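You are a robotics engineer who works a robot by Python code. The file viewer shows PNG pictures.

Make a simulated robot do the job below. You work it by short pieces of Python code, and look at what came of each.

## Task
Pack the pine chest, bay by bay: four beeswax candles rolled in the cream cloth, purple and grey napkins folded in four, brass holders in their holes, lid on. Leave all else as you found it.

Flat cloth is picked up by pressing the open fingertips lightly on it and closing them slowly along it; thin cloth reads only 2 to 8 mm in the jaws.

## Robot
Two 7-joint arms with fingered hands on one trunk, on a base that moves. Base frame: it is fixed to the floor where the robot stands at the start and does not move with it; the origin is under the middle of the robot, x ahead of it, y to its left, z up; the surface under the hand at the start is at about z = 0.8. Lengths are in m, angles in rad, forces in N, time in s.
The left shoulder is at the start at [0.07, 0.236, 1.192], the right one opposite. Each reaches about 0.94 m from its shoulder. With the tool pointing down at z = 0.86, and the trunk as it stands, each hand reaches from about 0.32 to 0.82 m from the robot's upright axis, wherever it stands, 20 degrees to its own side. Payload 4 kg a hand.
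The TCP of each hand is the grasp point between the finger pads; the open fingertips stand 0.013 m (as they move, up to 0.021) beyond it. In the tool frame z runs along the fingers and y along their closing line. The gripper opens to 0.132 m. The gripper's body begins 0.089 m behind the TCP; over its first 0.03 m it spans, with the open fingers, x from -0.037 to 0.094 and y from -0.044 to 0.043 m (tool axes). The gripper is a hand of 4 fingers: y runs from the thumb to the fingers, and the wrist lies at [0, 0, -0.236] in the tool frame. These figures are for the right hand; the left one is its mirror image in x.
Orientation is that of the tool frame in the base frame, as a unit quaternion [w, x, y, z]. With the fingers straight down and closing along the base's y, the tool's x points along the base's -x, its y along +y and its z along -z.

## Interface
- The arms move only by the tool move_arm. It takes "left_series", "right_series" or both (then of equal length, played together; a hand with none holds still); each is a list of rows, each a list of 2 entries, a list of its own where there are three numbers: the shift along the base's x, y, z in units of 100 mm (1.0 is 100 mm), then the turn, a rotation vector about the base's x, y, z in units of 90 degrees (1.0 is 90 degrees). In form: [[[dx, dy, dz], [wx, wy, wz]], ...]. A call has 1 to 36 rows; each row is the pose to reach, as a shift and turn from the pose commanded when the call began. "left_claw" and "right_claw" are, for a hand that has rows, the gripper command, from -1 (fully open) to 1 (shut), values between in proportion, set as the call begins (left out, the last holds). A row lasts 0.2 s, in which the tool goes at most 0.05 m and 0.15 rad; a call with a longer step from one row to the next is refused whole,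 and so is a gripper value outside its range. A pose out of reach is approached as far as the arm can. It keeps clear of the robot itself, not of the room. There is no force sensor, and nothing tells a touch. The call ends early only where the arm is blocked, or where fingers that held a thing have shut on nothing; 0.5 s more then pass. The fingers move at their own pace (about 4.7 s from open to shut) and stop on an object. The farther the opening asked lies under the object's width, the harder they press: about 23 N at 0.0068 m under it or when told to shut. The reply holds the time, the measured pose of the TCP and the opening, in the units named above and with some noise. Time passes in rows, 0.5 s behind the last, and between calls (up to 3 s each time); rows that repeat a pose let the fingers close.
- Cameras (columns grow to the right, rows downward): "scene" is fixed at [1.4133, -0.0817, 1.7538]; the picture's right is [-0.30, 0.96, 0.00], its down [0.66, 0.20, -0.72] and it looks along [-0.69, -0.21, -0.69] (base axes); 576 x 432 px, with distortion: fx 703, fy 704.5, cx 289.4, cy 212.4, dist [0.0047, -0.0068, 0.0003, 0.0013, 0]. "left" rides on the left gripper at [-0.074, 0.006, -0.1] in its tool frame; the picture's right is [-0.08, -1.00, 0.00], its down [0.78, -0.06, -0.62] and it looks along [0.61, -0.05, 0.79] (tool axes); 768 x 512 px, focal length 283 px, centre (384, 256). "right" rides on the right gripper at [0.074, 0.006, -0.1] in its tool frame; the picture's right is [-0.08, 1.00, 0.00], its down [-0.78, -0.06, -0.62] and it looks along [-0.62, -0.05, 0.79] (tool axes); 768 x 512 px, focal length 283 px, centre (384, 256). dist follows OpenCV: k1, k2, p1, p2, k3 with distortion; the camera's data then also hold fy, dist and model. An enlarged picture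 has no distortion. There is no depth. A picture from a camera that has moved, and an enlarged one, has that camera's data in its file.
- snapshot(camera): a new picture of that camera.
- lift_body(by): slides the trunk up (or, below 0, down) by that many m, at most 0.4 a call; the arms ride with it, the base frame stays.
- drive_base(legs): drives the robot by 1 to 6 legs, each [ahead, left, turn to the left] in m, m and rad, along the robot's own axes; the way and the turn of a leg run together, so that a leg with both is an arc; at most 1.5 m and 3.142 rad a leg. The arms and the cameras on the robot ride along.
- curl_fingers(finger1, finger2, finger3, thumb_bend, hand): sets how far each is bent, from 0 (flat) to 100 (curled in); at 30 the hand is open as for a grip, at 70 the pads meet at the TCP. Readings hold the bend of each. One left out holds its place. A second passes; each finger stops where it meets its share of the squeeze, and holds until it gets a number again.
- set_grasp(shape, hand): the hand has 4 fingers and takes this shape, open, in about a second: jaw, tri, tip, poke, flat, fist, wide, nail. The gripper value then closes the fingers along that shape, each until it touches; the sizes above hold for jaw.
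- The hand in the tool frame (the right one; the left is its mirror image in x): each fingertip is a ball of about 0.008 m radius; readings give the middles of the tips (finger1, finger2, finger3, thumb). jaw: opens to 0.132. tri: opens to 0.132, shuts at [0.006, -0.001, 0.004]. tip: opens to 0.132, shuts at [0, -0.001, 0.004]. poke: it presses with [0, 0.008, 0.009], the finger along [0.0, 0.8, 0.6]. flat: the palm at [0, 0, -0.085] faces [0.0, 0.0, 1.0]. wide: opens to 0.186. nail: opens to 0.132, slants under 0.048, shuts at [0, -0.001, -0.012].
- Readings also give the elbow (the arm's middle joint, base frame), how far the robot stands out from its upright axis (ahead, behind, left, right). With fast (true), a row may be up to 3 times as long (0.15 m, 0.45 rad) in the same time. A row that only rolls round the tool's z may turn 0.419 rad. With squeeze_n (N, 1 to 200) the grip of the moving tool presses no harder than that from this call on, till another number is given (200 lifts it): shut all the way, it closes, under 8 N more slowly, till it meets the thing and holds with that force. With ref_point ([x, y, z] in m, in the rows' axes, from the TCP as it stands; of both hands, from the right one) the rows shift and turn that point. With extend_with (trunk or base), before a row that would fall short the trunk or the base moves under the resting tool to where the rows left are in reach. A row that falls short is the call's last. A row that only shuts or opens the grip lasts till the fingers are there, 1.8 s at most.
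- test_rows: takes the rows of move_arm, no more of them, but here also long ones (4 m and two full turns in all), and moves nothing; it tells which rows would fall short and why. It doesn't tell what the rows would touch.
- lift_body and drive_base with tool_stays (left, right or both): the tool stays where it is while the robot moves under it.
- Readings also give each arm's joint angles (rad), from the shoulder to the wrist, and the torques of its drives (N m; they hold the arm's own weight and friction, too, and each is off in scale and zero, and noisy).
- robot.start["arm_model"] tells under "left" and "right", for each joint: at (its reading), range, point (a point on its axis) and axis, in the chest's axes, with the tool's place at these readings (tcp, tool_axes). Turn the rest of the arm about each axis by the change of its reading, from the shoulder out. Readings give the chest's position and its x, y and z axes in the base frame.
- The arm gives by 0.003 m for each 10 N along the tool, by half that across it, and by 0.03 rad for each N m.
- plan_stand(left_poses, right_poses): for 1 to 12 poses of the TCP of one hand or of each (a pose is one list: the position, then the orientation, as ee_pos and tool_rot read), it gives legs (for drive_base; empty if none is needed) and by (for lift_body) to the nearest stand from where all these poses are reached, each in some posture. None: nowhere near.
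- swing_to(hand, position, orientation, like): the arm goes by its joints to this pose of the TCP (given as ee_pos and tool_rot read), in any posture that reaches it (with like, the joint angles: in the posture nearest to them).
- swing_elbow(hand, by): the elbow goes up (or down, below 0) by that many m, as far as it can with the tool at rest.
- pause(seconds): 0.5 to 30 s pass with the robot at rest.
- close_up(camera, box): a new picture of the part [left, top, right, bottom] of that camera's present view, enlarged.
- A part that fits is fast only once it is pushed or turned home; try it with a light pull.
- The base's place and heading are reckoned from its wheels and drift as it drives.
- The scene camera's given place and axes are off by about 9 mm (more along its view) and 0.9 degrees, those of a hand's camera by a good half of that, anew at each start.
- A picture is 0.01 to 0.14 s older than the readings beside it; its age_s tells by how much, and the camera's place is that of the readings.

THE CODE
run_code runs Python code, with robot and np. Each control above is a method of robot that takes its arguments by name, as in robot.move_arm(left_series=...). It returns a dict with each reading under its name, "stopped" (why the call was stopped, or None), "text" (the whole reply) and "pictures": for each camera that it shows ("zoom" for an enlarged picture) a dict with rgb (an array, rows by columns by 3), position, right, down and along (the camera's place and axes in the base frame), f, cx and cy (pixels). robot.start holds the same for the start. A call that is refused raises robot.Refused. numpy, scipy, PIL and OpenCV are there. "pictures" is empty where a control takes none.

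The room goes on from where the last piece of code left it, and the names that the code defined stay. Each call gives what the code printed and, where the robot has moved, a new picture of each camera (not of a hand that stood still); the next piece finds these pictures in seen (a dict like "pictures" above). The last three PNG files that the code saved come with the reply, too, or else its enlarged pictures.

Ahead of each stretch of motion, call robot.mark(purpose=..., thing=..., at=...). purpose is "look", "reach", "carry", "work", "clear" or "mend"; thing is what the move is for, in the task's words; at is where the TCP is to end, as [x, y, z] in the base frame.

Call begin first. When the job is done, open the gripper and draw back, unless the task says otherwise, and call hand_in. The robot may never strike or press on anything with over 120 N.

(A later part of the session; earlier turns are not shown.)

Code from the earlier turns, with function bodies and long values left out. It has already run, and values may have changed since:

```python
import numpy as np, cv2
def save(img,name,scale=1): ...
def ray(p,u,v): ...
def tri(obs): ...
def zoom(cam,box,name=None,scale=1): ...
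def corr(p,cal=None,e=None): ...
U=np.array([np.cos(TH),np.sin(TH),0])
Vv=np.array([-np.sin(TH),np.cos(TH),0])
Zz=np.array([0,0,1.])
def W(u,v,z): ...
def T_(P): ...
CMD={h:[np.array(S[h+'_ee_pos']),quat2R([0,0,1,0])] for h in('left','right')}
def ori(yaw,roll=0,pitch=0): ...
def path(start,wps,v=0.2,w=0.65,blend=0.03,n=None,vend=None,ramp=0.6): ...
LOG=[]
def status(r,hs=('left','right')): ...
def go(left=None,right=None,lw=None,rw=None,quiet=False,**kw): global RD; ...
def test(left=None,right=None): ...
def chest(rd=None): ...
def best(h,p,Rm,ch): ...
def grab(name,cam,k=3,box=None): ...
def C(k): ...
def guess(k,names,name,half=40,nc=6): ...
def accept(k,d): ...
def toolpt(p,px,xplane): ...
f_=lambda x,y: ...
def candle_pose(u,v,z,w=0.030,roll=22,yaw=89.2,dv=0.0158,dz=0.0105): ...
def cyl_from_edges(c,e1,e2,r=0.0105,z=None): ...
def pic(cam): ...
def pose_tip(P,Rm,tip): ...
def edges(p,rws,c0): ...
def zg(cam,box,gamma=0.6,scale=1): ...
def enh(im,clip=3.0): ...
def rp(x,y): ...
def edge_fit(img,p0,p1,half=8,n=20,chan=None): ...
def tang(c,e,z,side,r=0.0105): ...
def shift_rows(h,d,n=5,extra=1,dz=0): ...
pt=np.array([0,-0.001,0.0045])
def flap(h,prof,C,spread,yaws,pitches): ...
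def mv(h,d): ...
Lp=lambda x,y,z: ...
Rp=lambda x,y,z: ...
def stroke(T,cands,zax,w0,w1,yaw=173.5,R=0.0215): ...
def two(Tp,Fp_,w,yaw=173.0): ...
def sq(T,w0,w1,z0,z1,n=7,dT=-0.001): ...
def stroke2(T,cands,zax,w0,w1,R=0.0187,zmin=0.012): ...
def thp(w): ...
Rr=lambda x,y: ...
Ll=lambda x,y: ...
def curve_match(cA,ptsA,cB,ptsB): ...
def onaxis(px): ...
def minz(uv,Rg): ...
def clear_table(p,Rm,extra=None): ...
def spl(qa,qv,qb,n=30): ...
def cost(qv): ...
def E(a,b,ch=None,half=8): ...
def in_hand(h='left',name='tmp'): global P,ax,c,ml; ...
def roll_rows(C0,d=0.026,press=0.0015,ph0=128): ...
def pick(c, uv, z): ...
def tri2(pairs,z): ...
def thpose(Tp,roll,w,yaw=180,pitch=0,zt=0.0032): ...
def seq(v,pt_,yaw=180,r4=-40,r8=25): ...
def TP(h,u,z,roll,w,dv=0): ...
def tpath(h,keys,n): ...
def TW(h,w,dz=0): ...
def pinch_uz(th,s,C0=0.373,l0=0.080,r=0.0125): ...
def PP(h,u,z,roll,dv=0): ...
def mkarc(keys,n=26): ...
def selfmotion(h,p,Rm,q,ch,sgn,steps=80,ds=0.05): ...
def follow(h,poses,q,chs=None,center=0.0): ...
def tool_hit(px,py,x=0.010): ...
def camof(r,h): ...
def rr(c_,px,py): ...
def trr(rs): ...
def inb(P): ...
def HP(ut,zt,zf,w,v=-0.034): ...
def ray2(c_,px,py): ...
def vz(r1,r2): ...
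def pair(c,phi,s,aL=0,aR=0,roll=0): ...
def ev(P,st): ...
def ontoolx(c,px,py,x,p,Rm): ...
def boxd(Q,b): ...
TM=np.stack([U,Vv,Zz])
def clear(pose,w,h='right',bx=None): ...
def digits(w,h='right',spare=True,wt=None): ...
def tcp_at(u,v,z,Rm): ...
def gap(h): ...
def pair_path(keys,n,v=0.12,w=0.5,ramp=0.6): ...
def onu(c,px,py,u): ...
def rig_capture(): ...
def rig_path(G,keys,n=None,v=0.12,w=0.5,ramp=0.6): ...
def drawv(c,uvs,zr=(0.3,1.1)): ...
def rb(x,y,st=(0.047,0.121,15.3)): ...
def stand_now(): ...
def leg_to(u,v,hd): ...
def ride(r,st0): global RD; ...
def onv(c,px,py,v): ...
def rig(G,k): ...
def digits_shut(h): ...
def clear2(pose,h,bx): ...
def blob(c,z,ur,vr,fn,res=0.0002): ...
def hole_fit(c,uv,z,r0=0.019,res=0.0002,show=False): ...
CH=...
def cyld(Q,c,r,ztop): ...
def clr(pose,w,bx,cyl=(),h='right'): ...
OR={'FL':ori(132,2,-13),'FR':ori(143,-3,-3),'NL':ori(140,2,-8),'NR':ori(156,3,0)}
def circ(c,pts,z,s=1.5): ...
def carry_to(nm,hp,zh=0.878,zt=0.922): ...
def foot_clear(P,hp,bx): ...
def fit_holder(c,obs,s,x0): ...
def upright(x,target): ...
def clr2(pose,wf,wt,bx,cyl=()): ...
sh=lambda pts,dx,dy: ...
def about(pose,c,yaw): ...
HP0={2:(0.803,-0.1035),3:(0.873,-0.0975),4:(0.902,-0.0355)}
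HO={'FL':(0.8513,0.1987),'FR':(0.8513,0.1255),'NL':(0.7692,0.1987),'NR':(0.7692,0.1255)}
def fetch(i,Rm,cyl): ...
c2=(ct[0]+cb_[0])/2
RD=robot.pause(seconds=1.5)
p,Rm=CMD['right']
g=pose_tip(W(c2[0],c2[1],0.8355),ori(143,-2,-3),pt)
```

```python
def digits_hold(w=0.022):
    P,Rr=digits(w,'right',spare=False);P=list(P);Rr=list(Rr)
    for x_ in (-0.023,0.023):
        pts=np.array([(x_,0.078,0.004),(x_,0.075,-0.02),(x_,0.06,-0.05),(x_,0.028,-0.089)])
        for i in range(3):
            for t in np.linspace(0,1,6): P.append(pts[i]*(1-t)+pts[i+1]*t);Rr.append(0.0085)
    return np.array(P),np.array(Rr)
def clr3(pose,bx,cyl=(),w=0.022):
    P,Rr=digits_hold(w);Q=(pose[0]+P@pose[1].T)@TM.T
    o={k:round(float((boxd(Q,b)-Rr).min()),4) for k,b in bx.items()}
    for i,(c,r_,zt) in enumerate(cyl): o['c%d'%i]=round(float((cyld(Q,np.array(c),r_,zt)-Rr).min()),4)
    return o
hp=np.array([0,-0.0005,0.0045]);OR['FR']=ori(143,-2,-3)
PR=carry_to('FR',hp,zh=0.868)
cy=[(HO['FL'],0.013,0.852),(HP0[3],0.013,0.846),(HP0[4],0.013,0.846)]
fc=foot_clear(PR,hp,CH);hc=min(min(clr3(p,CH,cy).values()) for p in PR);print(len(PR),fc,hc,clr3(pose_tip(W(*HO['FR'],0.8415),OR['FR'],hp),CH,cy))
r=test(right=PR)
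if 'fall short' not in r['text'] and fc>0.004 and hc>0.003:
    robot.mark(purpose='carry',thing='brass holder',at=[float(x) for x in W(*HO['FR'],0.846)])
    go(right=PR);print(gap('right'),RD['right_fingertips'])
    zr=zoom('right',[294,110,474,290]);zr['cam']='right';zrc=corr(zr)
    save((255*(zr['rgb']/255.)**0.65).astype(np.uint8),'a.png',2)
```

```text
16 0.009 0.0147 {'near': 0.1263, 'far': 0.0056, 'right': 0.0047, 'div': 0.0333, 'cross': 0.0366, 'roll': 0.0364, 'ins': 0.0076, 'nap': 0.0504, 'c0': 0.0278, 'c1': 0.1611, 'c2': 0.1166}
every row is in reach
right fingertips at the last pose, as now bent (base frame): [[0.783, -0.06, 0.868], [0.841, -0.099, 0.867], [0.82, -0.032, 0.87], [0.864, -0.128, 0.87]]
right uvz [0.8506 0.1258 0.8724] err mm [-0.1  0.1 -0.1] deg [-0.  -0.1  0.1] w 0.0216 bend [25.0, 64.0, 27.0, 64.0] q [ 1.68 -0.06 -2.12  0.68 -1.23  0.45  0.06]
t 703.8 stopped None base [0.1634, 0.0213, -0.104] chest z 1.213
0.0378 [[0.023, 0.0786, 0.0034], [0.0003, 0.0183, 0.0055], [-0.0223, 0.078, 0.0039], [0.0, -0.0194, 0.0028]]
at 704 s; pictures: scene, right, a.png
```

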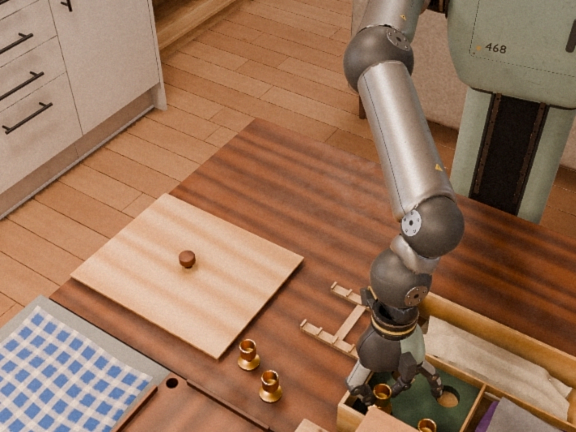

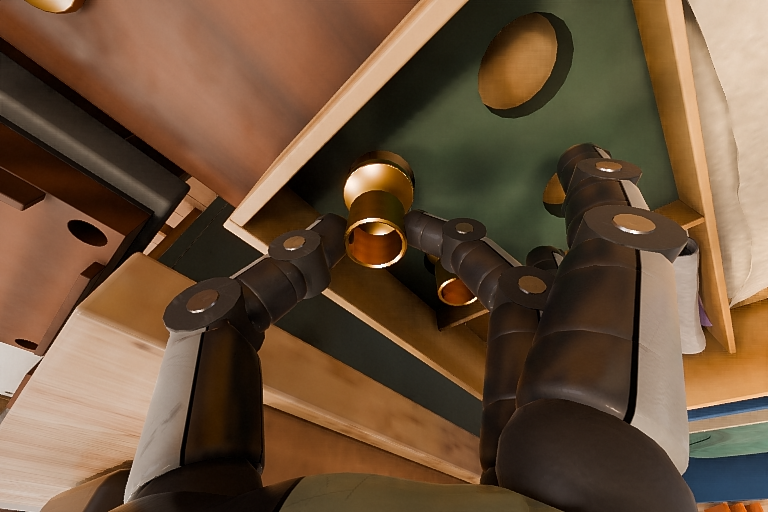

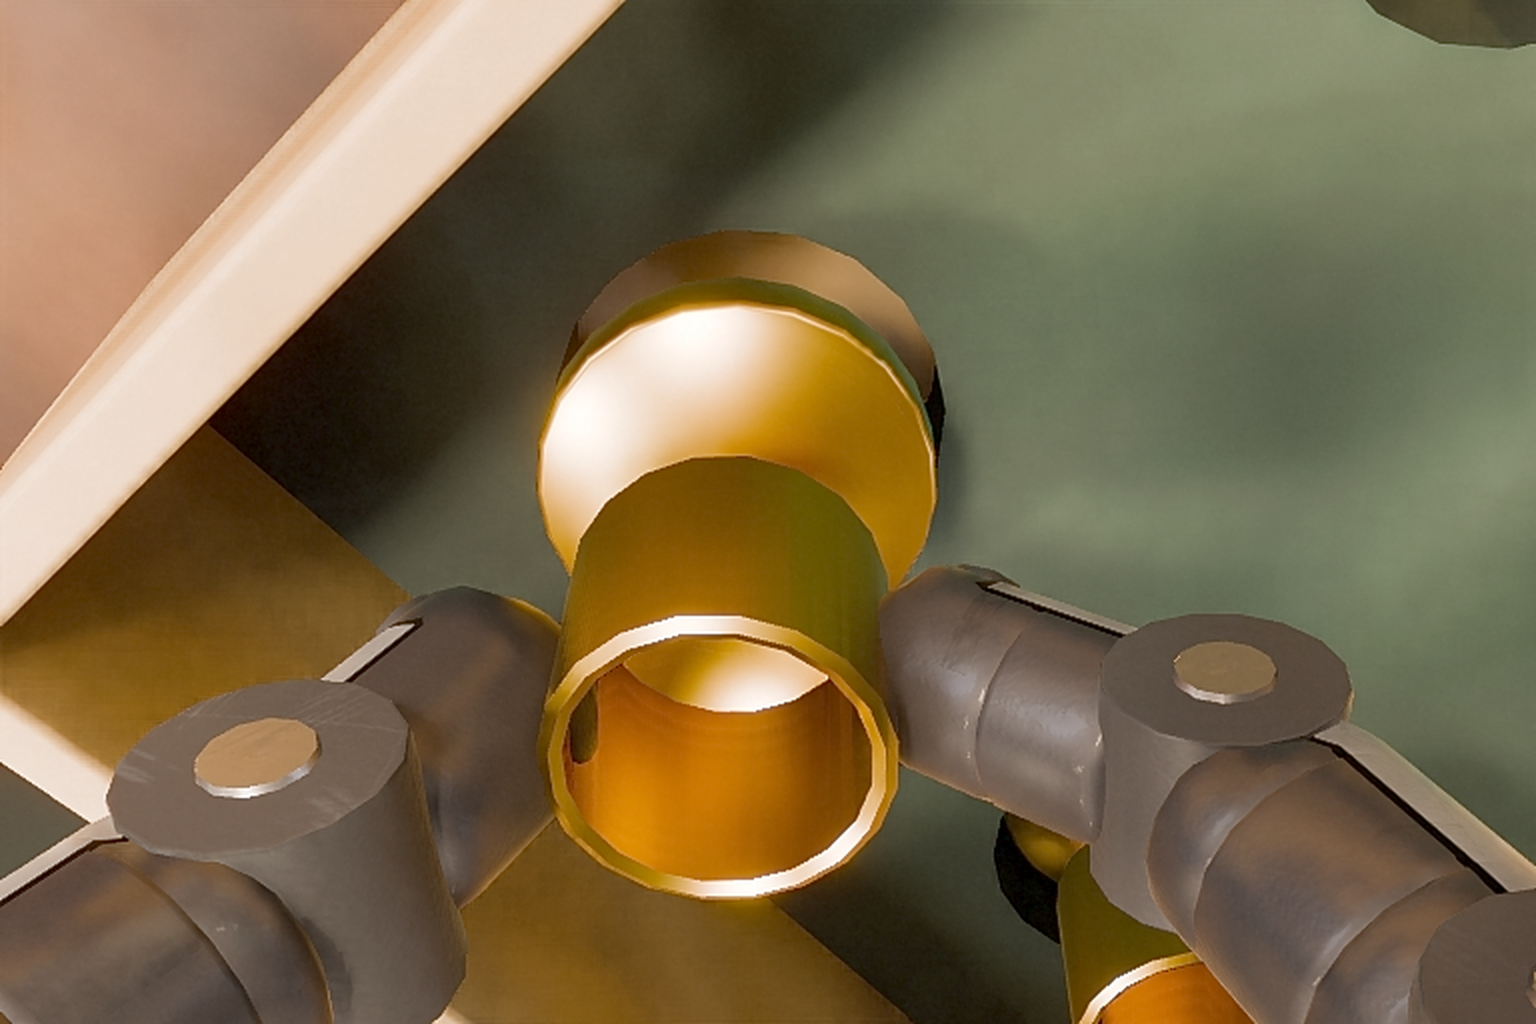

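```python
top=[(538,745),(548,700),(580,657),(630,627),(685,615),(745,616),(805,633),(855,667),(888,712),(900,762),(886,818),(850,860),(800,888),(740,900),(680,892),(620,868),(575,828),(548,785)]
bt=[(740,305),(680,309),(620,335),(570,380),(541,445),(541,505),(800,318),(855,347),(900,385),(930,440),(935,505),(915,565)]
bb=[(740,278),(685,282),(635,305),(800,290),(855,318),(895,360)]
hole=[(740,230),(680,240),(620,270),(580,320),(562,372),(795,236),(855,262),(905,305),(935,358),(945,410)]
x,e=fit_holder(zrc,[(0.01285,0.045,top),(0.0178,0.005,bt),(0.0179,0,bb)],2,[0.851,0.126,0.833,0,0]);print(x.round(4),e)
print(circ(zrc,hole,0.8217,2))
print(circ(zrc,top,x[2]+0.045,2),circ(zrc,bt,x[2]+0.005,2))
print(T_(CMD['right'][0]),T_(CMD['right'][0]+CMD['right'][1]@hp))
save(zrc['rgb'],'a.png',2)
```

```text
[ 0.8511  0.1253  0.8332 -0.0296 -0.0066] 0.0004964124778799005
(array([0.8513, 0.1265]), 0.019, 0.0002)
(array([0.8497, 0.125 ]), 0.013, 0.0004) (array([0.851 , 0.1253]), 0.018, 0.0003)
[0.8506 0.1257 0.8725] [0.8513 0.1255 0.868 ]
at 704 s; pictures: a.png
```

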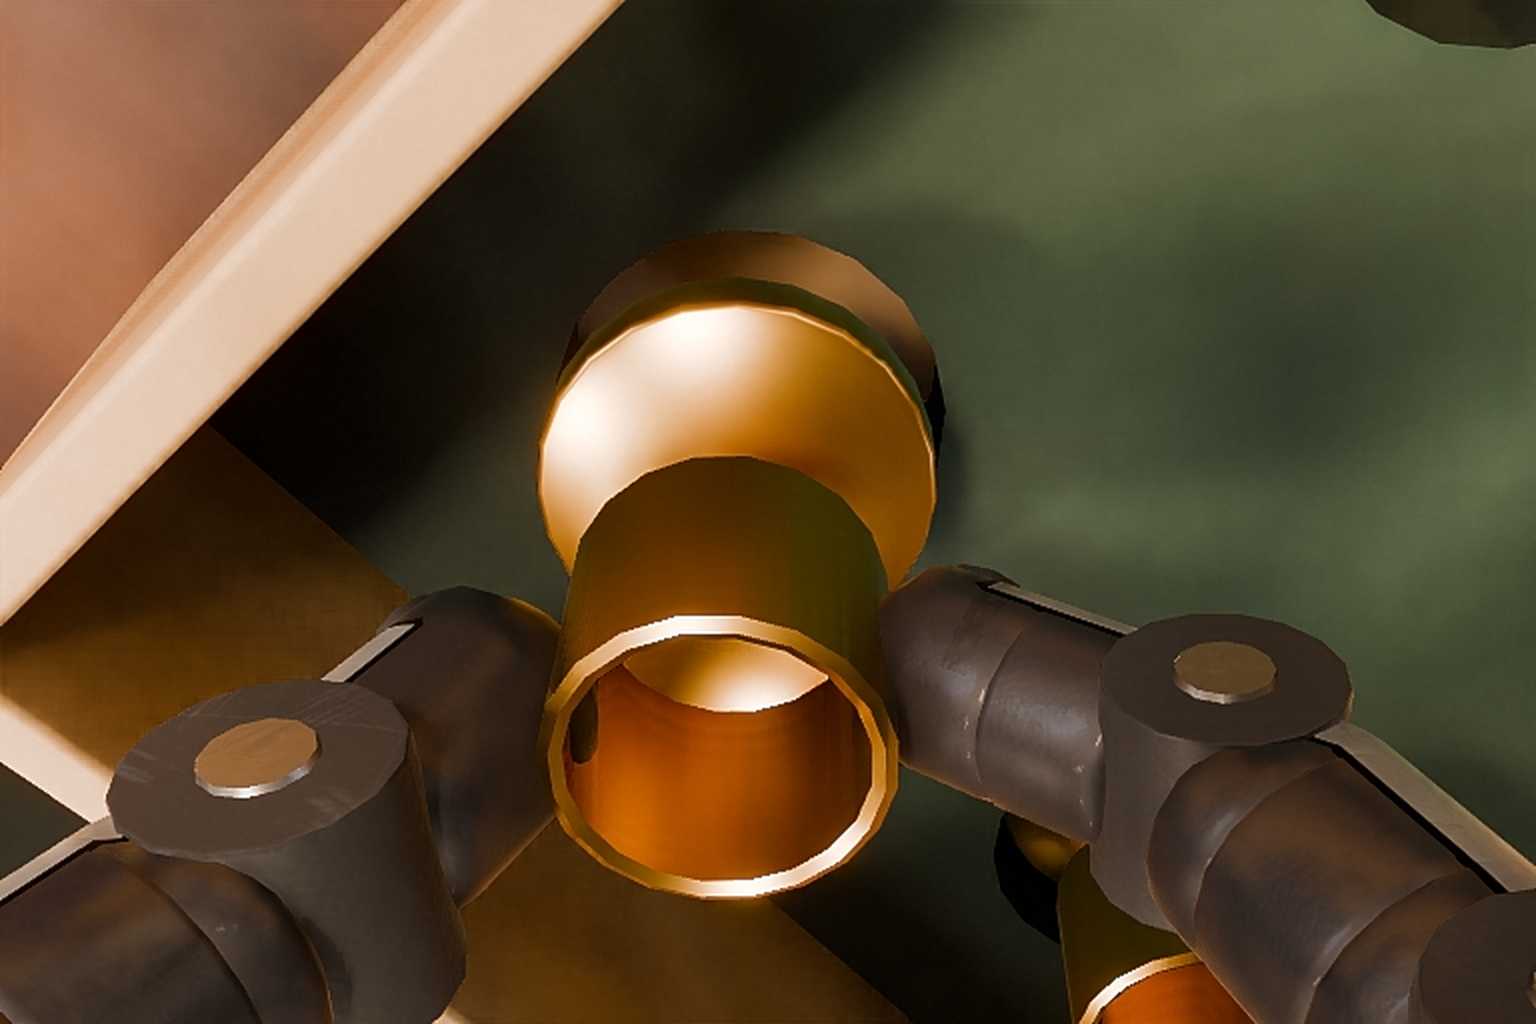

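```python
hu,hv=0.8513,0.1265
A=upright(x,(hu,hv,0.828));B=upright(x,(hu,hv,0.806))
print(T_(A[0]),T_(B[0]))
print(clr3(B,CH))
for w in (0.03,0.034,0.038): print(w,clr(B,w,CH))
print(RD['right_fingertips'],{k:v for k,v in RD.items() if 'bend' in k or 'curl' in k})
```

```text
[0.852  0.1272 0.8672] [0.852  0.1272 0.8452]
{'near': 0.1275, 'far': 0.003, 'right': 0.0057, 'div': 0.0346, 'cross': 0.0351, 'roll': 0.0377, 'ins': 0.0089, 'nap': 0.049}
0.03 {'near': 0.1086, 'far': 0.0015, 'right': 0.0047, 'div': 0.0217, 'cross': 0.0272, 'roll': 0.0247, 'ins': 0.0099, 'nap': 0.0384}
0.034 {'near': 0.1086, 'far': 0.0008, 'right': 0.0041, 'div': 0.0217, 'cross': 0.0272, 'roll': 0.0247, 'ins': 0.0099, 'nap': 0.0384}
0.038 {'near': 0.1086, 'far': 0.0002, 'right': 0.0036, 'div': 0.0217, 'cross': 0.0272, 'roll': 0.0247, 'ins': 0.0098, 'nap': 0.0384}
[[0.023, 0.0786, 0.0034], [0.0003, 0.0183, 0.0055], [-0.0223, 0.078, 0.0039], [0.0, -0.0194, 0.0028]] {'left_bend': [2.0, 58.0, 0.0, 58.0], 'right_bend': [25.0, 64.0, 27.0, 64.0]}
at 704 s; pictures: none, as the robot has not moved
```

```python
p0,R0=CMD['right'];b=W(*x[:3])
def shifted(t): return (p0+W(*t)-b,R0)
A=shifted((hu,hv,0.827));B=shifted((hu,hv,0.8062))
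print(clr3(B,CH),clr(B,0.034,CH))
P=path(CMD['right'],[A,B],v=0.02,blend=0.003)
print(len(P))
if min(clr3(B,CH).values())>0.003:
    robot.mark(purpose='carry',thing='brass holder',at=list(map(float,B[0])))
    go(right=P)
    print(gap('right'),T_(RD['right_ee_pos']) if 'right_ee_pos' in RD else '')
    z=zoom('right',[294,110,474,290],'a.png',1.5)
```

```text
{'near': 0.1266, 'far': 0.0052, 'right': 0.0057, 'div': 0.0336, 'cross': 0.0353, 'roll': 0.0366, 'ins': 0.007, 'nap': 0.0492} {'near': 0.1072, 'far': 0.003, 'right': 0.0041, 'div': 0.0192, 'cross': 0.0268, 'roll': 0.0222, 'ins': 0.0096, 'nap': 0.0383}
10
right uvz [0.8504 0.1273 0.8465] err mm [-0.4  0.4  1.1] deg [-0.1 -0.   0.2] w 0.0216 bend [25.0, 64.0, 27.0, 64.0] q [ 1.63 -0.08 -2.14  0.64 -1.19  0.45  0.06]
t 705.8 stopped None base [0.1634, 0.0213, -0.104] chest z 1.213
0.0378 [0.8504 0.1273 0.8465]
at 706 s; pictures: scene, right, a.png
```

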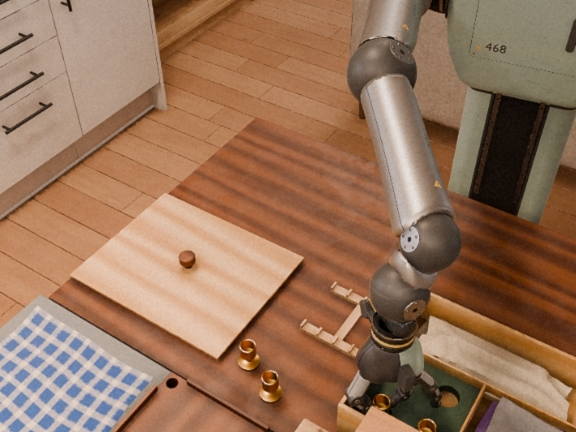

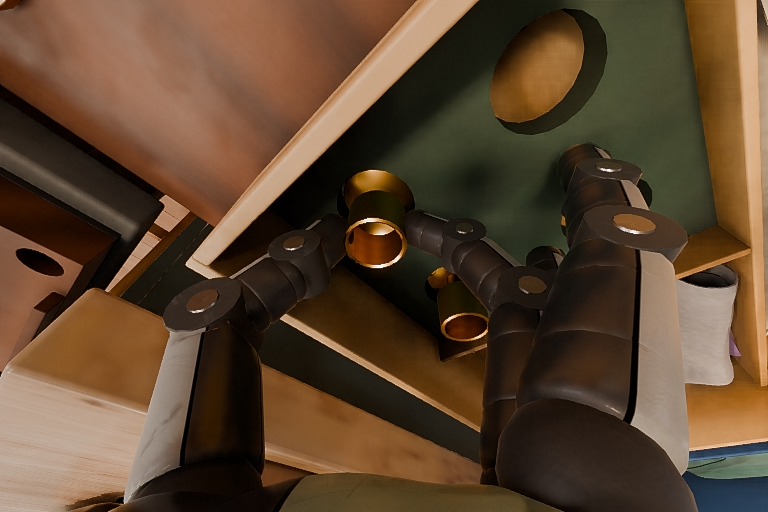

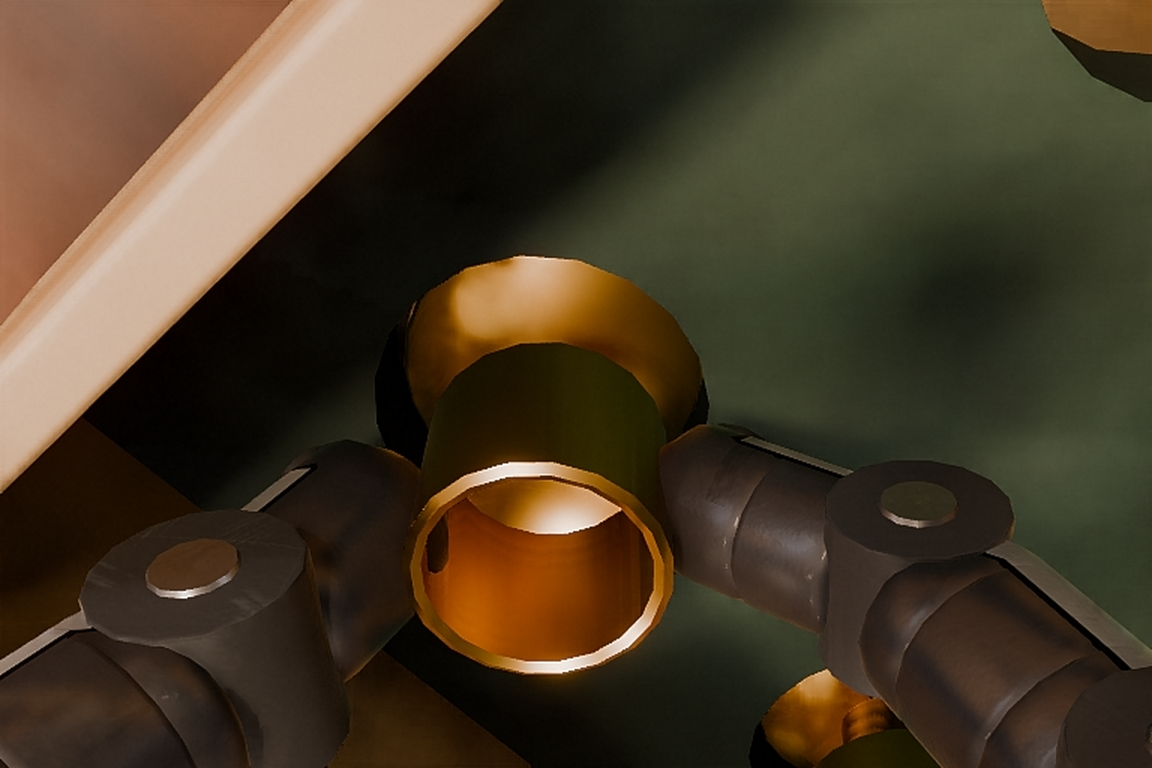

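```python
ch=chest()
cylsH=[((0.8513,0.1987),0.013,0.851),((0.8513,0.1265),0.013,0.851)]
import itertools
for nm,cy in (('NL',cylsH),('NR',cylsH+[((0.7692,0.1987),0.013,0.851)])):
    res=[]
    for yaw in range(100,271,10):
        bestc=None
        for roll,pitch in itertools.product((0,3,6,9),(-8,-4,0,4)):
            Rm=ori(yaw,roll,pitch);ps=pose_tip(W(*HO[nm],0.841),Rm,hp)
            c=clr3(ps,CH,cy);c.pop('ins');c2=clr(ps,0.036,CH,cy);c2.pop('ins')
            m=min(min(c.values()),min(c2.values()))
            sc=min(m,0.008)-0.0002*(abs(roll)+abs(pitch))
            if bestc is None or sc>bestc[0]: bestc=(sc,m,roll,pitch,min(c,key=c.get))
        Rm=ori(yaw,*bestc[2:4]);ps=pose_tip(W(*HO[nm],0.841),Rm,hp)
        b_=best('right',ps[0],Rm,ch)
        print(nm,yaw,np.round(bestc[1],4),bestc[2:],round(b_[0],2),np.round(b_[1],2))
```

```text
NL 100 0.0053 (9, 0, 'nap') 0.25 [ 1.59  0.02 -1.85  0.94 -1.22  0.27  0.97]
NL 110 0.0069 (9, -4, 'nap') 0.27 [ 1.58  0.07 -1.82  1.03 -1.2   0.19  0.83]
NL 120 0.0069 (9, -4, 'nap') 0.27 [ 1.59  0.05 -1.85  0.98 -1.19  0.26  0.64]
NL 130 0.0069 (9, -4, 'nap') 0.27 [ 1.6   0.02 -1.89  0.93 -1.19  0.33  0.46]
NL 140 0.0076 (9, 0, 'nap') 0.26 [ 1.65 -0.14 -2.16  0.74 -1.15  0.64  0.28]
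NL 150 0.0078 (9, 0, 'roll') 0.21 [ 1.67 -0.19 -2.28  0.71 -1.09  0.75  0.16]
NL 160 0.0062 (9, 0, 'roll') 0.17 [ 1.69 -0.23 -2.39  0.7  -1.02  0.85  0.05]
NL 170 0.0052 (9, 0, 'roll') 0.08 [ 1.7  -0.27 -2.48  0.69 -0.96  0.93 -0.07]
NL 180 0.0049 (9, 0, 'roll') 0.02 [ 1.69 -0.31 -2.55  0.64 -0.95  0.99 -0.23]
NL 190 0.0052 (9, 0, 'roll') -0.0 [ 1.64 -0.36 -2.55  0.52 -1.09  1.   -0.53]
NL 200 0.0062 (9, 0, 'roll') -0.01 [ 1.62 -0.38 -2.55  0.47 -1.16  0.98 -0.76]
NL 210 0.0078 (9, 0, 'roll') -0.01 [ 1.64 -0.38 -2.55  0.51 -1.14  0.96 -0.9 ]
NL 220 0.0088 (9, 0, 'div') -0.01 [ 1.65 -0.38 -2.55  0.55 -1.13  0.94 -1.05]
NL 230 0.0067 (9, 0, 'div') -0.01 [ 1.67 -0.38 -2.55  0.59 -1.12  0.91 -1.19]
NL 240 0.0037 (6, 0, 'roll') 0.04 [ 1.72 -0.35 -2.53  0.7  -1.02  0.85 -1.26]
NL 250 0.0023 (9, 0, 'cross') -0.01 [ 1.7  -0.38 -2.55  0.66 -1.08  0.86 -1.47]
NL 260 0.0012 (9, 0, 'cross') -0.01 [ 1.72 -0.38 -2.55  0.7  -1.07  0.83 -1.61]
NL 270 0.0015 (6, 0, 'cross') 0.08 [ 1.72 -0.33 -2.44  0.75 -1.08  0.72 -1.8 ]
NR 100 -0.0101 (0, 0, 'c2') 0.18 [ 1.64  0.11 -1.93  1.09 -1.29  0.23  1.01]
NR 110 -0.0122 (0, 0, 'c2') 0.19 [ 1.65  0.11 -1.94  1.09 -1.28  0.23  0.84]
NR 120 -0.0051 (0, 4, 'right') 0.16 [ 1.66  0.02 -2.02  0.96 -1.3   0.37  0.61]
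NR 130 -0.003 (0, 0, 'roll') 0.2 [ 1.65  0.11 -1.95  1.1  -1.27  0.24  0.49]
NR 140 -0.0004 (3, 0, 'roll') 0.21 [ 1.65  0.11 -1.96  1.07 -1.25  0.3   0.29]
NR 150 0.0034 (6, 0, 'right') 0.22 [ 1.65  0.09 -1.99  1.01 -1.25  0.39  0.08]
NR 160 0.0062 (9, 0, 'roll') 0.22 [ 1.66  0.04 -2.07  0.91 -1.24  0.53 -0.14]
NR 170 0.0052 (9, 0, 'roll') 0.22 [ 1.67  0.   -2.12  0.88 -1.24  0.57 -0.31]
NR 180 0.0049 (9, 0, 'right') 0.22 [ 1.68 -0.04 -2.17  0.84 -1.24  0.62 -0.48]
NR 190 -0.0082 (6, 0, 'right') 0.2 [ 1.68 -0.   -2.09  0.92 -1.27  0.48 -0.63]
NR 200 -0.0036 (0, -4, 'right') 0.25 [ 1.66  0.16 -1.95  1.14 -1.22  0.27 -0.73]
NR 210 0.001 (9, 0, 'right') 0.24 [ 1.7  -0.12 -2.29  0.81 -1.23  0.68 -0.97]
NR 220 -0.0042 (9, 0, 'right') 0.24 [ 1.71 -0.14 -2.31  0.82 -1.23  0.67 -1.13]
NR 230 -0.0078 (0, -4, 'right') 0.27 [ 1.68  0.11 -2.02  1.09 -1.2   0.37 -1.25]
NR 240 -0.0049 (9, 4, 'right') 0.18 [ 1.71 -0.13 -2.22  0.9  -1.29  0.47 -1.43]
NR 250 -0.0082 (9, 0, 'right') 0.22 [ 1.72 -0.13 -2.27  0.88 -1.24  0.56 -1.6 ]
NR 260 -0.0094 (9, 0, 'right') 0.22 [ 1.73 -0.12 -2.25  0.93 -1.24  0.51 -1.75]
NR 270 -0.01 (9, 0, 'right') 0.23 [ 1.74 -0.1  -2.24  0.97 -1.23  0.47 -1.89]
at 706 s; pictures: none, as the robot has not moved
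```

```python
BX=dict(CH);BX['rack']=((0.645,-0.07,0.79),(0.775,0.068,0.83));BX['lid']=((0.63,-0.48,0.79),(0.90,-0.138,0.811));BX['back']=((0.955,-0.3,0.7),(1.2,0.3,0.95))
for i,(roll,pitch) in ((3,(6,0)),(4,(6,0)),(3,(6,-4)),(4,(6,-4)),(4,(6,-8))):
    other=[(HP0[7-i],0.018,0.845)]
    for yaw in (100,120,140,160,180):
        Rm=ori(yaw,roll,pitch)
        out=[]
        for z_ in (0.837,0.88,0.92):
            ps=pose_tip(W(*HP0[i],z_),Rm,pt);b_=best('right',ps[0],Rm,ch);out.append(round(b_[0],2))
        ps=pose_tip(W(*HP0[i],0.837),Rm,pt);c=clr(ps,0.046,BX,other);c3=clr3(ps,BX,other)
        print(i,yaw,roll,pitch,out,min(c,key=c.get),min(c.values()),min(c3,key=c3.get),min(c3.values()))
```

```text
3 100 6 0 [0.19, 0.15, 0.13] lid 0.0165 c0 0.0013
3 120 6 0 [0.2, 0.16, 0.14] lid 0.0182 back 0.0242
3 140 6 0 [0.25, 0.2, 0.17] back 0.0193 back 0.0193
3 160 6 0 [0.17, 0.17, 0.12] back 0.0164 back 0.0207
3 180 6 0 [0.09, 0.09, 0.04] back 0.0129 rack 0.017
4 100 6 0 [0.13, 0.15, 0.12] back 0.0059 back 0.0059
4 120 6 0 [-0.0, 0.02, -0.0] back -0.0048 back -0.0048
4 140 6 0 [-0.02, -0.01, -0.02] back -0.0097 back -0.0097
4 160 6 0 [-0.02, -0.02, -0.02] back -0.0126 back -0.0083
4 180 6 0 [-0.03, -0.03, -0.03] back -0.0161 back -0.0099
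3 100 6 -4 [0.21, 0.18, 0.15] lid 0.0165 c0 0.0015
3 120 6 -4 [0.21, 0.18, 0.15] lid 0.0182 c0 0.0249
3 140 6 -4 [0.21, 0.17, 0.15] lid 0.0222 rack 0.0185
3 160 6 -4 [0.25, 0.2, 0.18] back 0.0176 rack 0.0224
3 180 6 -4 [0.17, 0.16, 0.11] back 0.013 rack 0.0181
4 100 6 -4 [0.27, 0.22, 0.19] right 0.0075 back 0.013
4 120 6 -4 [0.31, 0.31, 0.28] back 0.0014 back 0.0014
4 140 6 -4 [0.08, 0.1, 0.07] back -0.0052 back -0.0052
4 160 6 -4 [-0.01, -0.01, -0.01] back -0.0114 back -0.006
4 180 6 -4 [-0.02, -0.02, -0.02] back -0.016 back -0.0099
4 100 6 -8 [0.25, 0.22, 0.19] right 0.0076 c0 0.0171
4 120 6 -8 [0.27, 0.23, 0.21] back 0.0078 back 0.0078
4 140 6 -8 [0.36, 0.3, 0.27] back -0.0005 back -0.0005
4 160 6 -8 [0.08, 0.1, 0.07] back -0.01 back -0.0045
4 180 6 -8 [-0.02, -0.01, -0.02] back -0.016 back -0.0099
at 706 s; pictures: none, as the robot has not moved
```

```python
z=zoom('scene',[140,282,340,432],'a.png',1.5)
g=grab('right');save(g['rgb'],'b.png',1.5)
```

```text
Traceback (most recent call last):
  File "code310", line 2, in <module>
    g=grab('right');save(g['rgb'],'b.png',1.5)
TypeError: grab() missing 1 required positional argument: 'cam'
at 706 s; pictures: a.png
```

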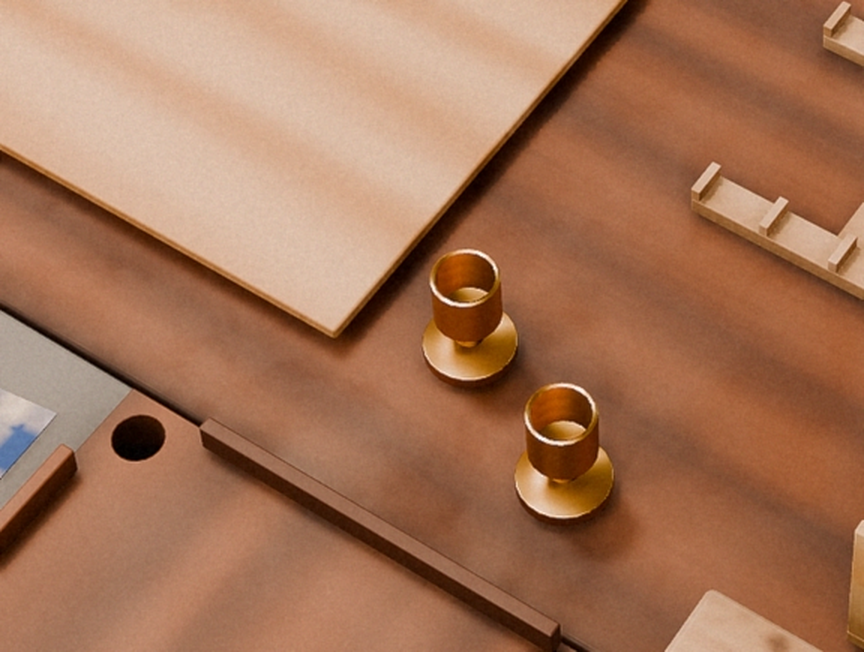

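```python
zr=zoom('right',[0,150,240,400],'a.png',1.5)
zs=zoom('scene',[150,360,350,432],'b.png',2)
```

```text
at 706 s; pictures: a.png, b.png
```

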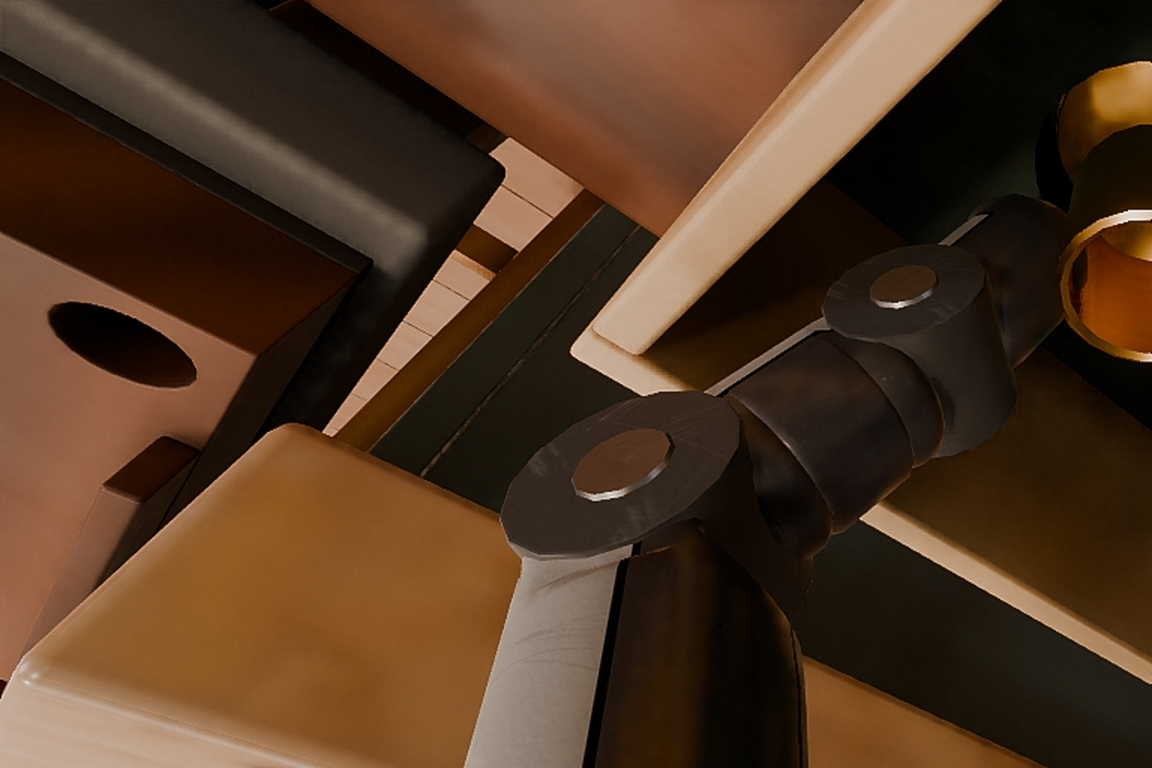

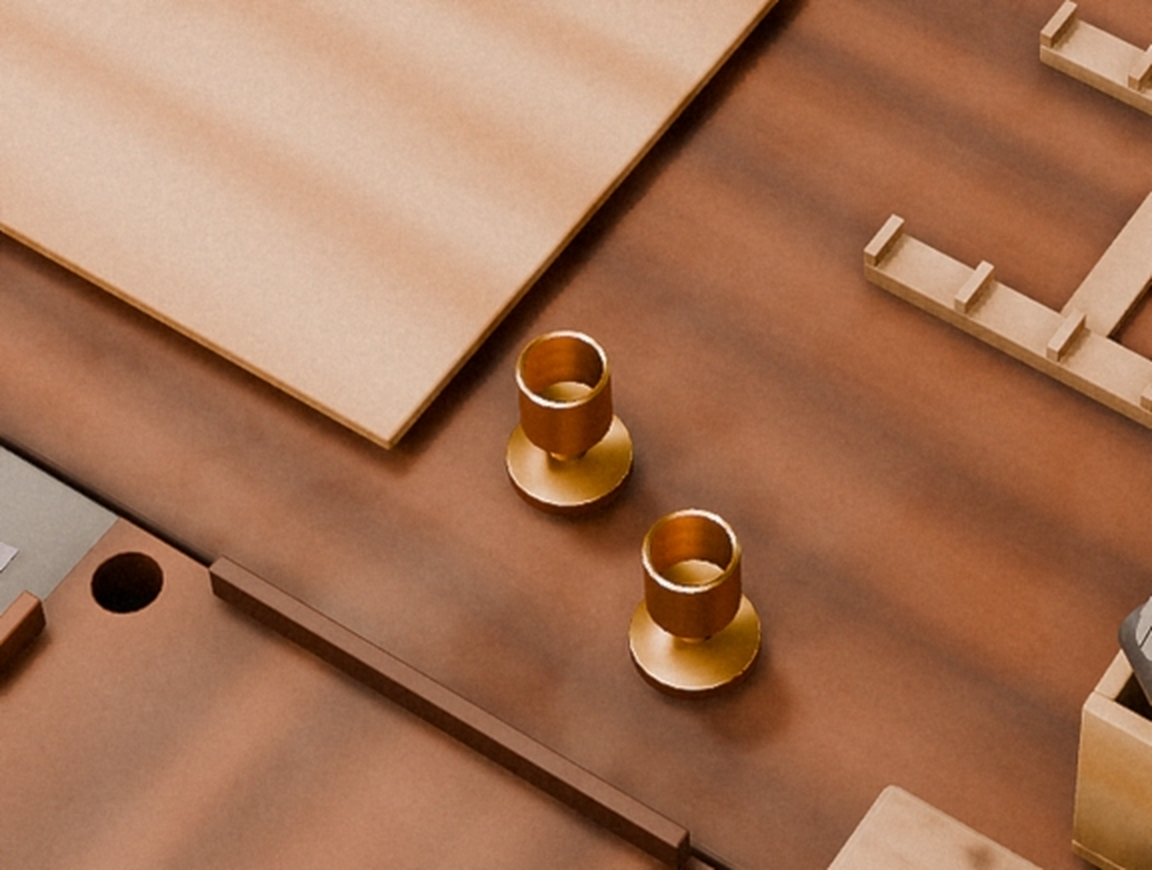

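```python
zr['cam']='right';zs['cam']='scene';a_=corr(zr);b_=corr(zs)
def uz(c,p,s):
    o,d=ray(c,(p[0]+.5)/s-.5,(p[1]+.5)/s-.5);o=T_(o);d=d@TM.T if False else np.array([d@U,d@Vv,d[2]]);return o,d
def edge(p1,p2):
    (o1,d1),(o2,d2)=p1,p2
    t=np.linalg.solve(np.array([[d1[0],-d2[0]],[d1[2],-d2[2]]]),(o2-o1)[[0,2]]);return (o1+t[0]*d1).round(3),(o2+t[1]*d2).round(3)
print(edge(uz(a_,(255,355),1.5),uz(b_,(120,518),2)))
print(edge(uz(a_,(0,235),1.5),uz(b_,(720,868),2)))
X,e=tri([(a_,22/1.5,672/1.5),(b_,892/2,787/2)]);print(T_(X),e)
```

```text
(array([0.973, 0.049, 0.846]), array([ 0.973, -0.171,  0.846]))
(array([0.971, 0.019, 0.847]), array([0.971, 0.021, 0.847]))
[0.9557 0.0609 0.8987] [0.00033633926918965034, 0.0003363392691895108]
at 706 s; pictures: none, as the robot has not moved
```

```python
BX.pop('back');BX['slab']=((0.969,-0.3,0.7),(1.2,0.06,0.859));BX['block']=((0.952,0.056,0.7),(1.2,0.3,0.902))
OR['NL']=ori(135,6,-4);OR['NR']=ori(158,6,0)
R4=ori(128,6,-4)
P,m=fetch(4,R4,[])
for z_ in (0.837,0.876,0.92):
    ps=pose_tip(W(*HP0[4],z_),R4,pt);print(round(best('right',ps[0],R4,ch)[0],2),clr(ps,0.046,BX,[(HP0[3],0.018,0.845)]))
print([min(clr(q,0.036,BX,cylsH).values()) for q in P])
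r=test(right=P);print(r['text'][:300])
```

```text
10 [0.0018 0.0056 0.0122 0.0266 0.0245 0.0335] 0.0018
0.21 {'near': 0.1816, 'far': 0.0373, 'right': 0.0171, 'div': 0.1022, 'cross': 0.1734, 'roll': 0.1168, 'ins': 0.0439, 'nap': 0.1868, 'rack': 0.0484, 'lid': 0.075, 'slab': 0.0297, 'block': 0.0675, 'c0': 0.032}
0.23 {'near': 0.1845, 'far': 0.0503, 'right': 0.0365, 'div': 0.1171, 'cross': 0.1835, 'roll': 0.1304, 'ins': 0.0793, 'nap': 0.1956, 'rack': 0.0771, 'lid': 0.0932, 'slab': 0.0411, 'block': 0.0761, 'c0': 0.0425}
0.2 {'near': 0.1968, 'far': 0.0845, 'right': 0.0765, 'div': 0.1445, 'cross': 0.2031, 'roll': 0.1559, 'ins': 0.1218, 'nap': 0.2136, 'rack': 0.1164, 'lid': 0.1247, 'slab': 0.0666, 'block': 0.0904, 'c0': 0.0752}
[0.0038, 0.0068, 0.0134, 0.0259, 0.0244, 0.0356, 0.0478, 0.0386, 0.0363, 0.0365]
every row is in reach
right fingertips at the last pose, as now bent (base frame): [[0.806, -0.217, 0.883], [0.85, -0.265, 0.878], [0.849, -0.202, 0.886], [0.864, -0.299, 0.876]]
every row is in reach
right fingertips at the last pose, as now bent (base frame): [[0.806, -0.217, 0.883], [0.85, -0.265, 0.878], [0.849, -0.202, 0.886], [0.864, -0.299, 0.876]]
at 706 s; pictures: scene
```

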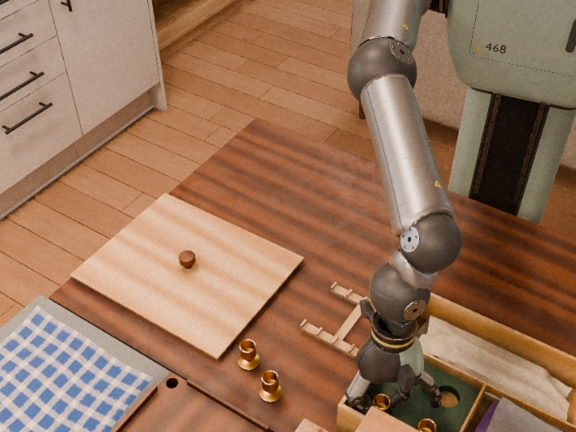

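```python
robot.mark(purpose='clear',thing='brass holder',at=list(map(float,CMD['right'][0])))
go(right=[CMD['right']]*2,rw=0.035,quiet=True);print(gap('right'),RD['right_bend'])
if gap('right')>0.046:
    robot.mark(purpose='reach',thing='brass holder',at=list(map(float,P[-1][0])))
    go(right=P)
    zr=zoom('right',[284,80,484,240],'a.png',1.5);zr['cam']='right';zrc=corr(zr)
    zoom('scene',[320,342,480,432],'b.png',1.5)
```

```text
0.051 [0.0, 60.0, 4.0, 60.0]
right uvz [ 0.9007 -0.0346  0.8806] err mm [-0.7  0.7  0. ] deg [0.  0.2 0.2] w 0.0348 bend [0.0, 60.0, 2.0, 60.0] q [ 1.67  0.18 -2.21  0.54 -1.23  0.68 -0.03]
t 710.4 stopped None base [0.1633, 0.0213, -0.104] chest z 1.2122
at 710 s; pictures: scene, right, a.png, b.png
```

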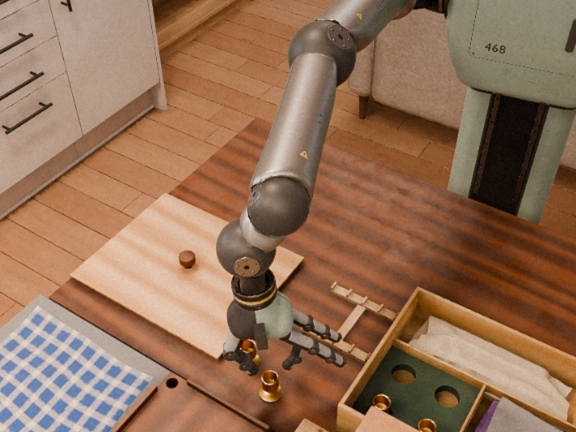

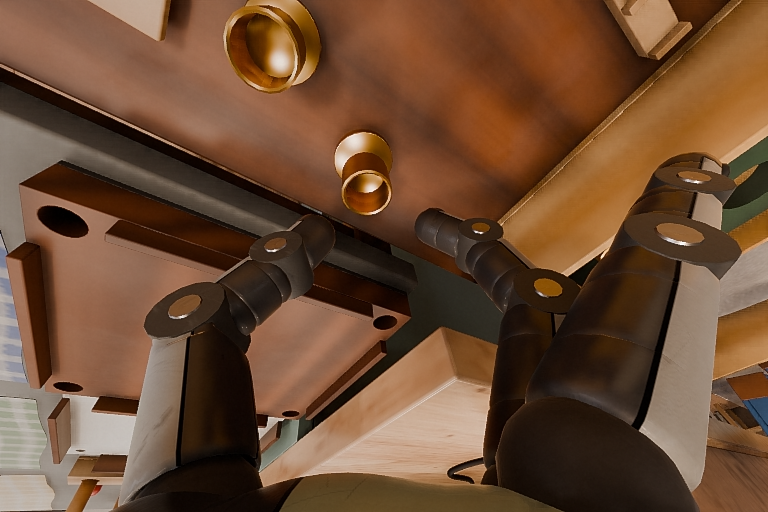

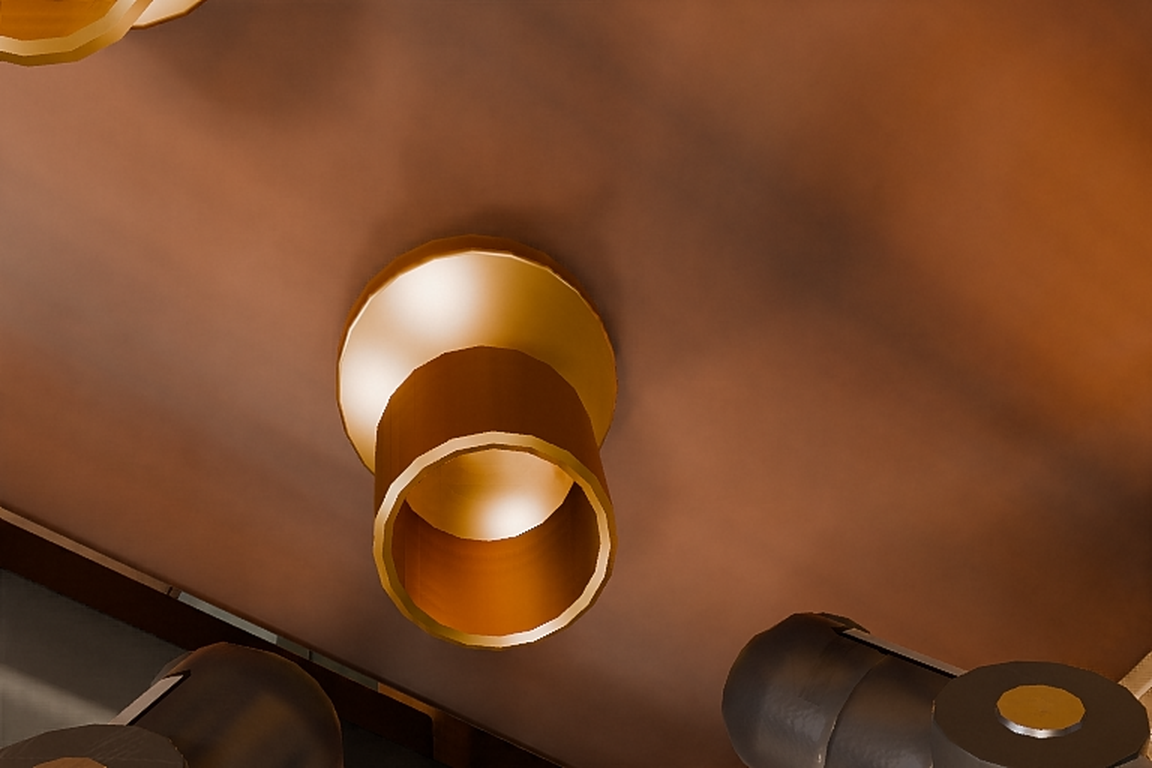

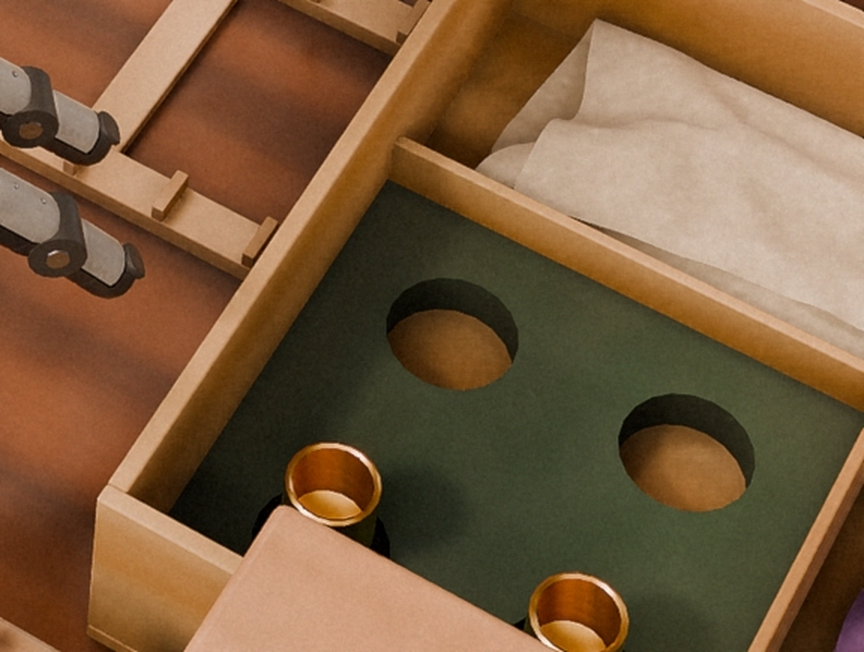

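```python
top=[(374,545),(380,505),(402,468),(440,441),(490,432),(535,437),(575,459),(605,495),(616,540),(607,585),(580,622),(535,644),(490,648),(440,638),(400,610),(380,578)]
bt=[(470,251),(430,259),(385,282),(353,325),(339,375),(345,425),(520,255),(565,278),(598,315),(616,365),(612,415)]
print(circ(zrc,top,0.845),circ(zrc,bt,0.805))
x,e=fit_holder(zrc,[(0.01285,0.045,top),(0.0178,0.005,bt)],1.5,[0.9,-0.035,0.8,0,0]);print(x.round(4),e)
print(RD['right_fingertips'],pt,hp)
```

```text
(array([ 0.9003, -0.0363]), 0.013, 0.0004) (array([ 0.9002, -0.0358]), 0.0179, 0.0002)
[ 0.8999 -0.036   0.8013 -0.0019 -0.0171] 0.0004087145600257785
[[0.0225, 0.1028, -0.0118], [-0.0005, 0.0245, 0.0051], [-0.0225, 0.1021, -0.0117], [0.0006, -0.0265, 0.0045]] [ 0.     -0.001   0.0045] [ 0.     -0.0005  0.0045]
at 710 s; pictures: none, as the robot has not moved
```

```python
g=pose_tip(W(0.9002,-0.0361,0.8365),R4,hp)
print(clr(g,0.046,BX,[(HP0[3],0.018,0.845)]))
robot.mark(purpose='reach',thing='brass holder',at=list(map(float,g[0])))
P=path(CMD['right'],[pose_tip(W(0.9002,-0.0361,0.86),R4,hp),g],v=0.06,blend=0.005)
go(right=P,rw=0.044)
go(right=[g]*4,rw=0,squeeze_n=9)
print(gap('right'),RD['right_fingertips'])
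zr=zoom('right',[294,110,474,290],'a.png',1.5);zr['cam']='right';zrc=corr(zr)
```

```text
{'near': 0.1804, 'far': 0.0391, 'right': 0.0181, 'div': 0.1014, 'cross': 0.1743, 'roll': 0.1162, 'ins': 0.044, 'nap': 0.1877, 'rack': 0.0469, 'lid': 0.0736, 'slab': 0.0308, 'block': 0.0693, 'c0': 0.0302}
right uvz [ 0.8997 -0.0362  0.8411] err mm [-0.2  0.1  0.1] deg [-0.1  0.1  0.2] w 0.0436 bend [0.0, 57.0, 2.0, 57.0] q [ 1.6   0.17 -2.22  0.5  -1.17  0.67 -0.01]
t 712.6 stopped None base [0.1634, 0.0213, -0.104] chest z 1.2122
right uvz [ 0.8999 -0.036   0.8409] err mm [-0.1  0.3 -0.1] deg [-0.   0.   0.2] w 0.022 bend [22.0, 64.0, 24.0, 63.0] q [ 1.6   0.17 -2.21  0.5  -1.17  0.67 -0.01]
t 715.1 stopped None base [0.1634, 0.0213, -0.104] chest z 1.2122
0.0374 [[0.0229, 0.0816, 0.0022], [0.0001, 0.0177, 0.0044], [-0.0235, 0.0808, 0.0027], [0.0007, -0.0197, 0.0032]]
at 715 s; pictures: scene, right, a.png
```

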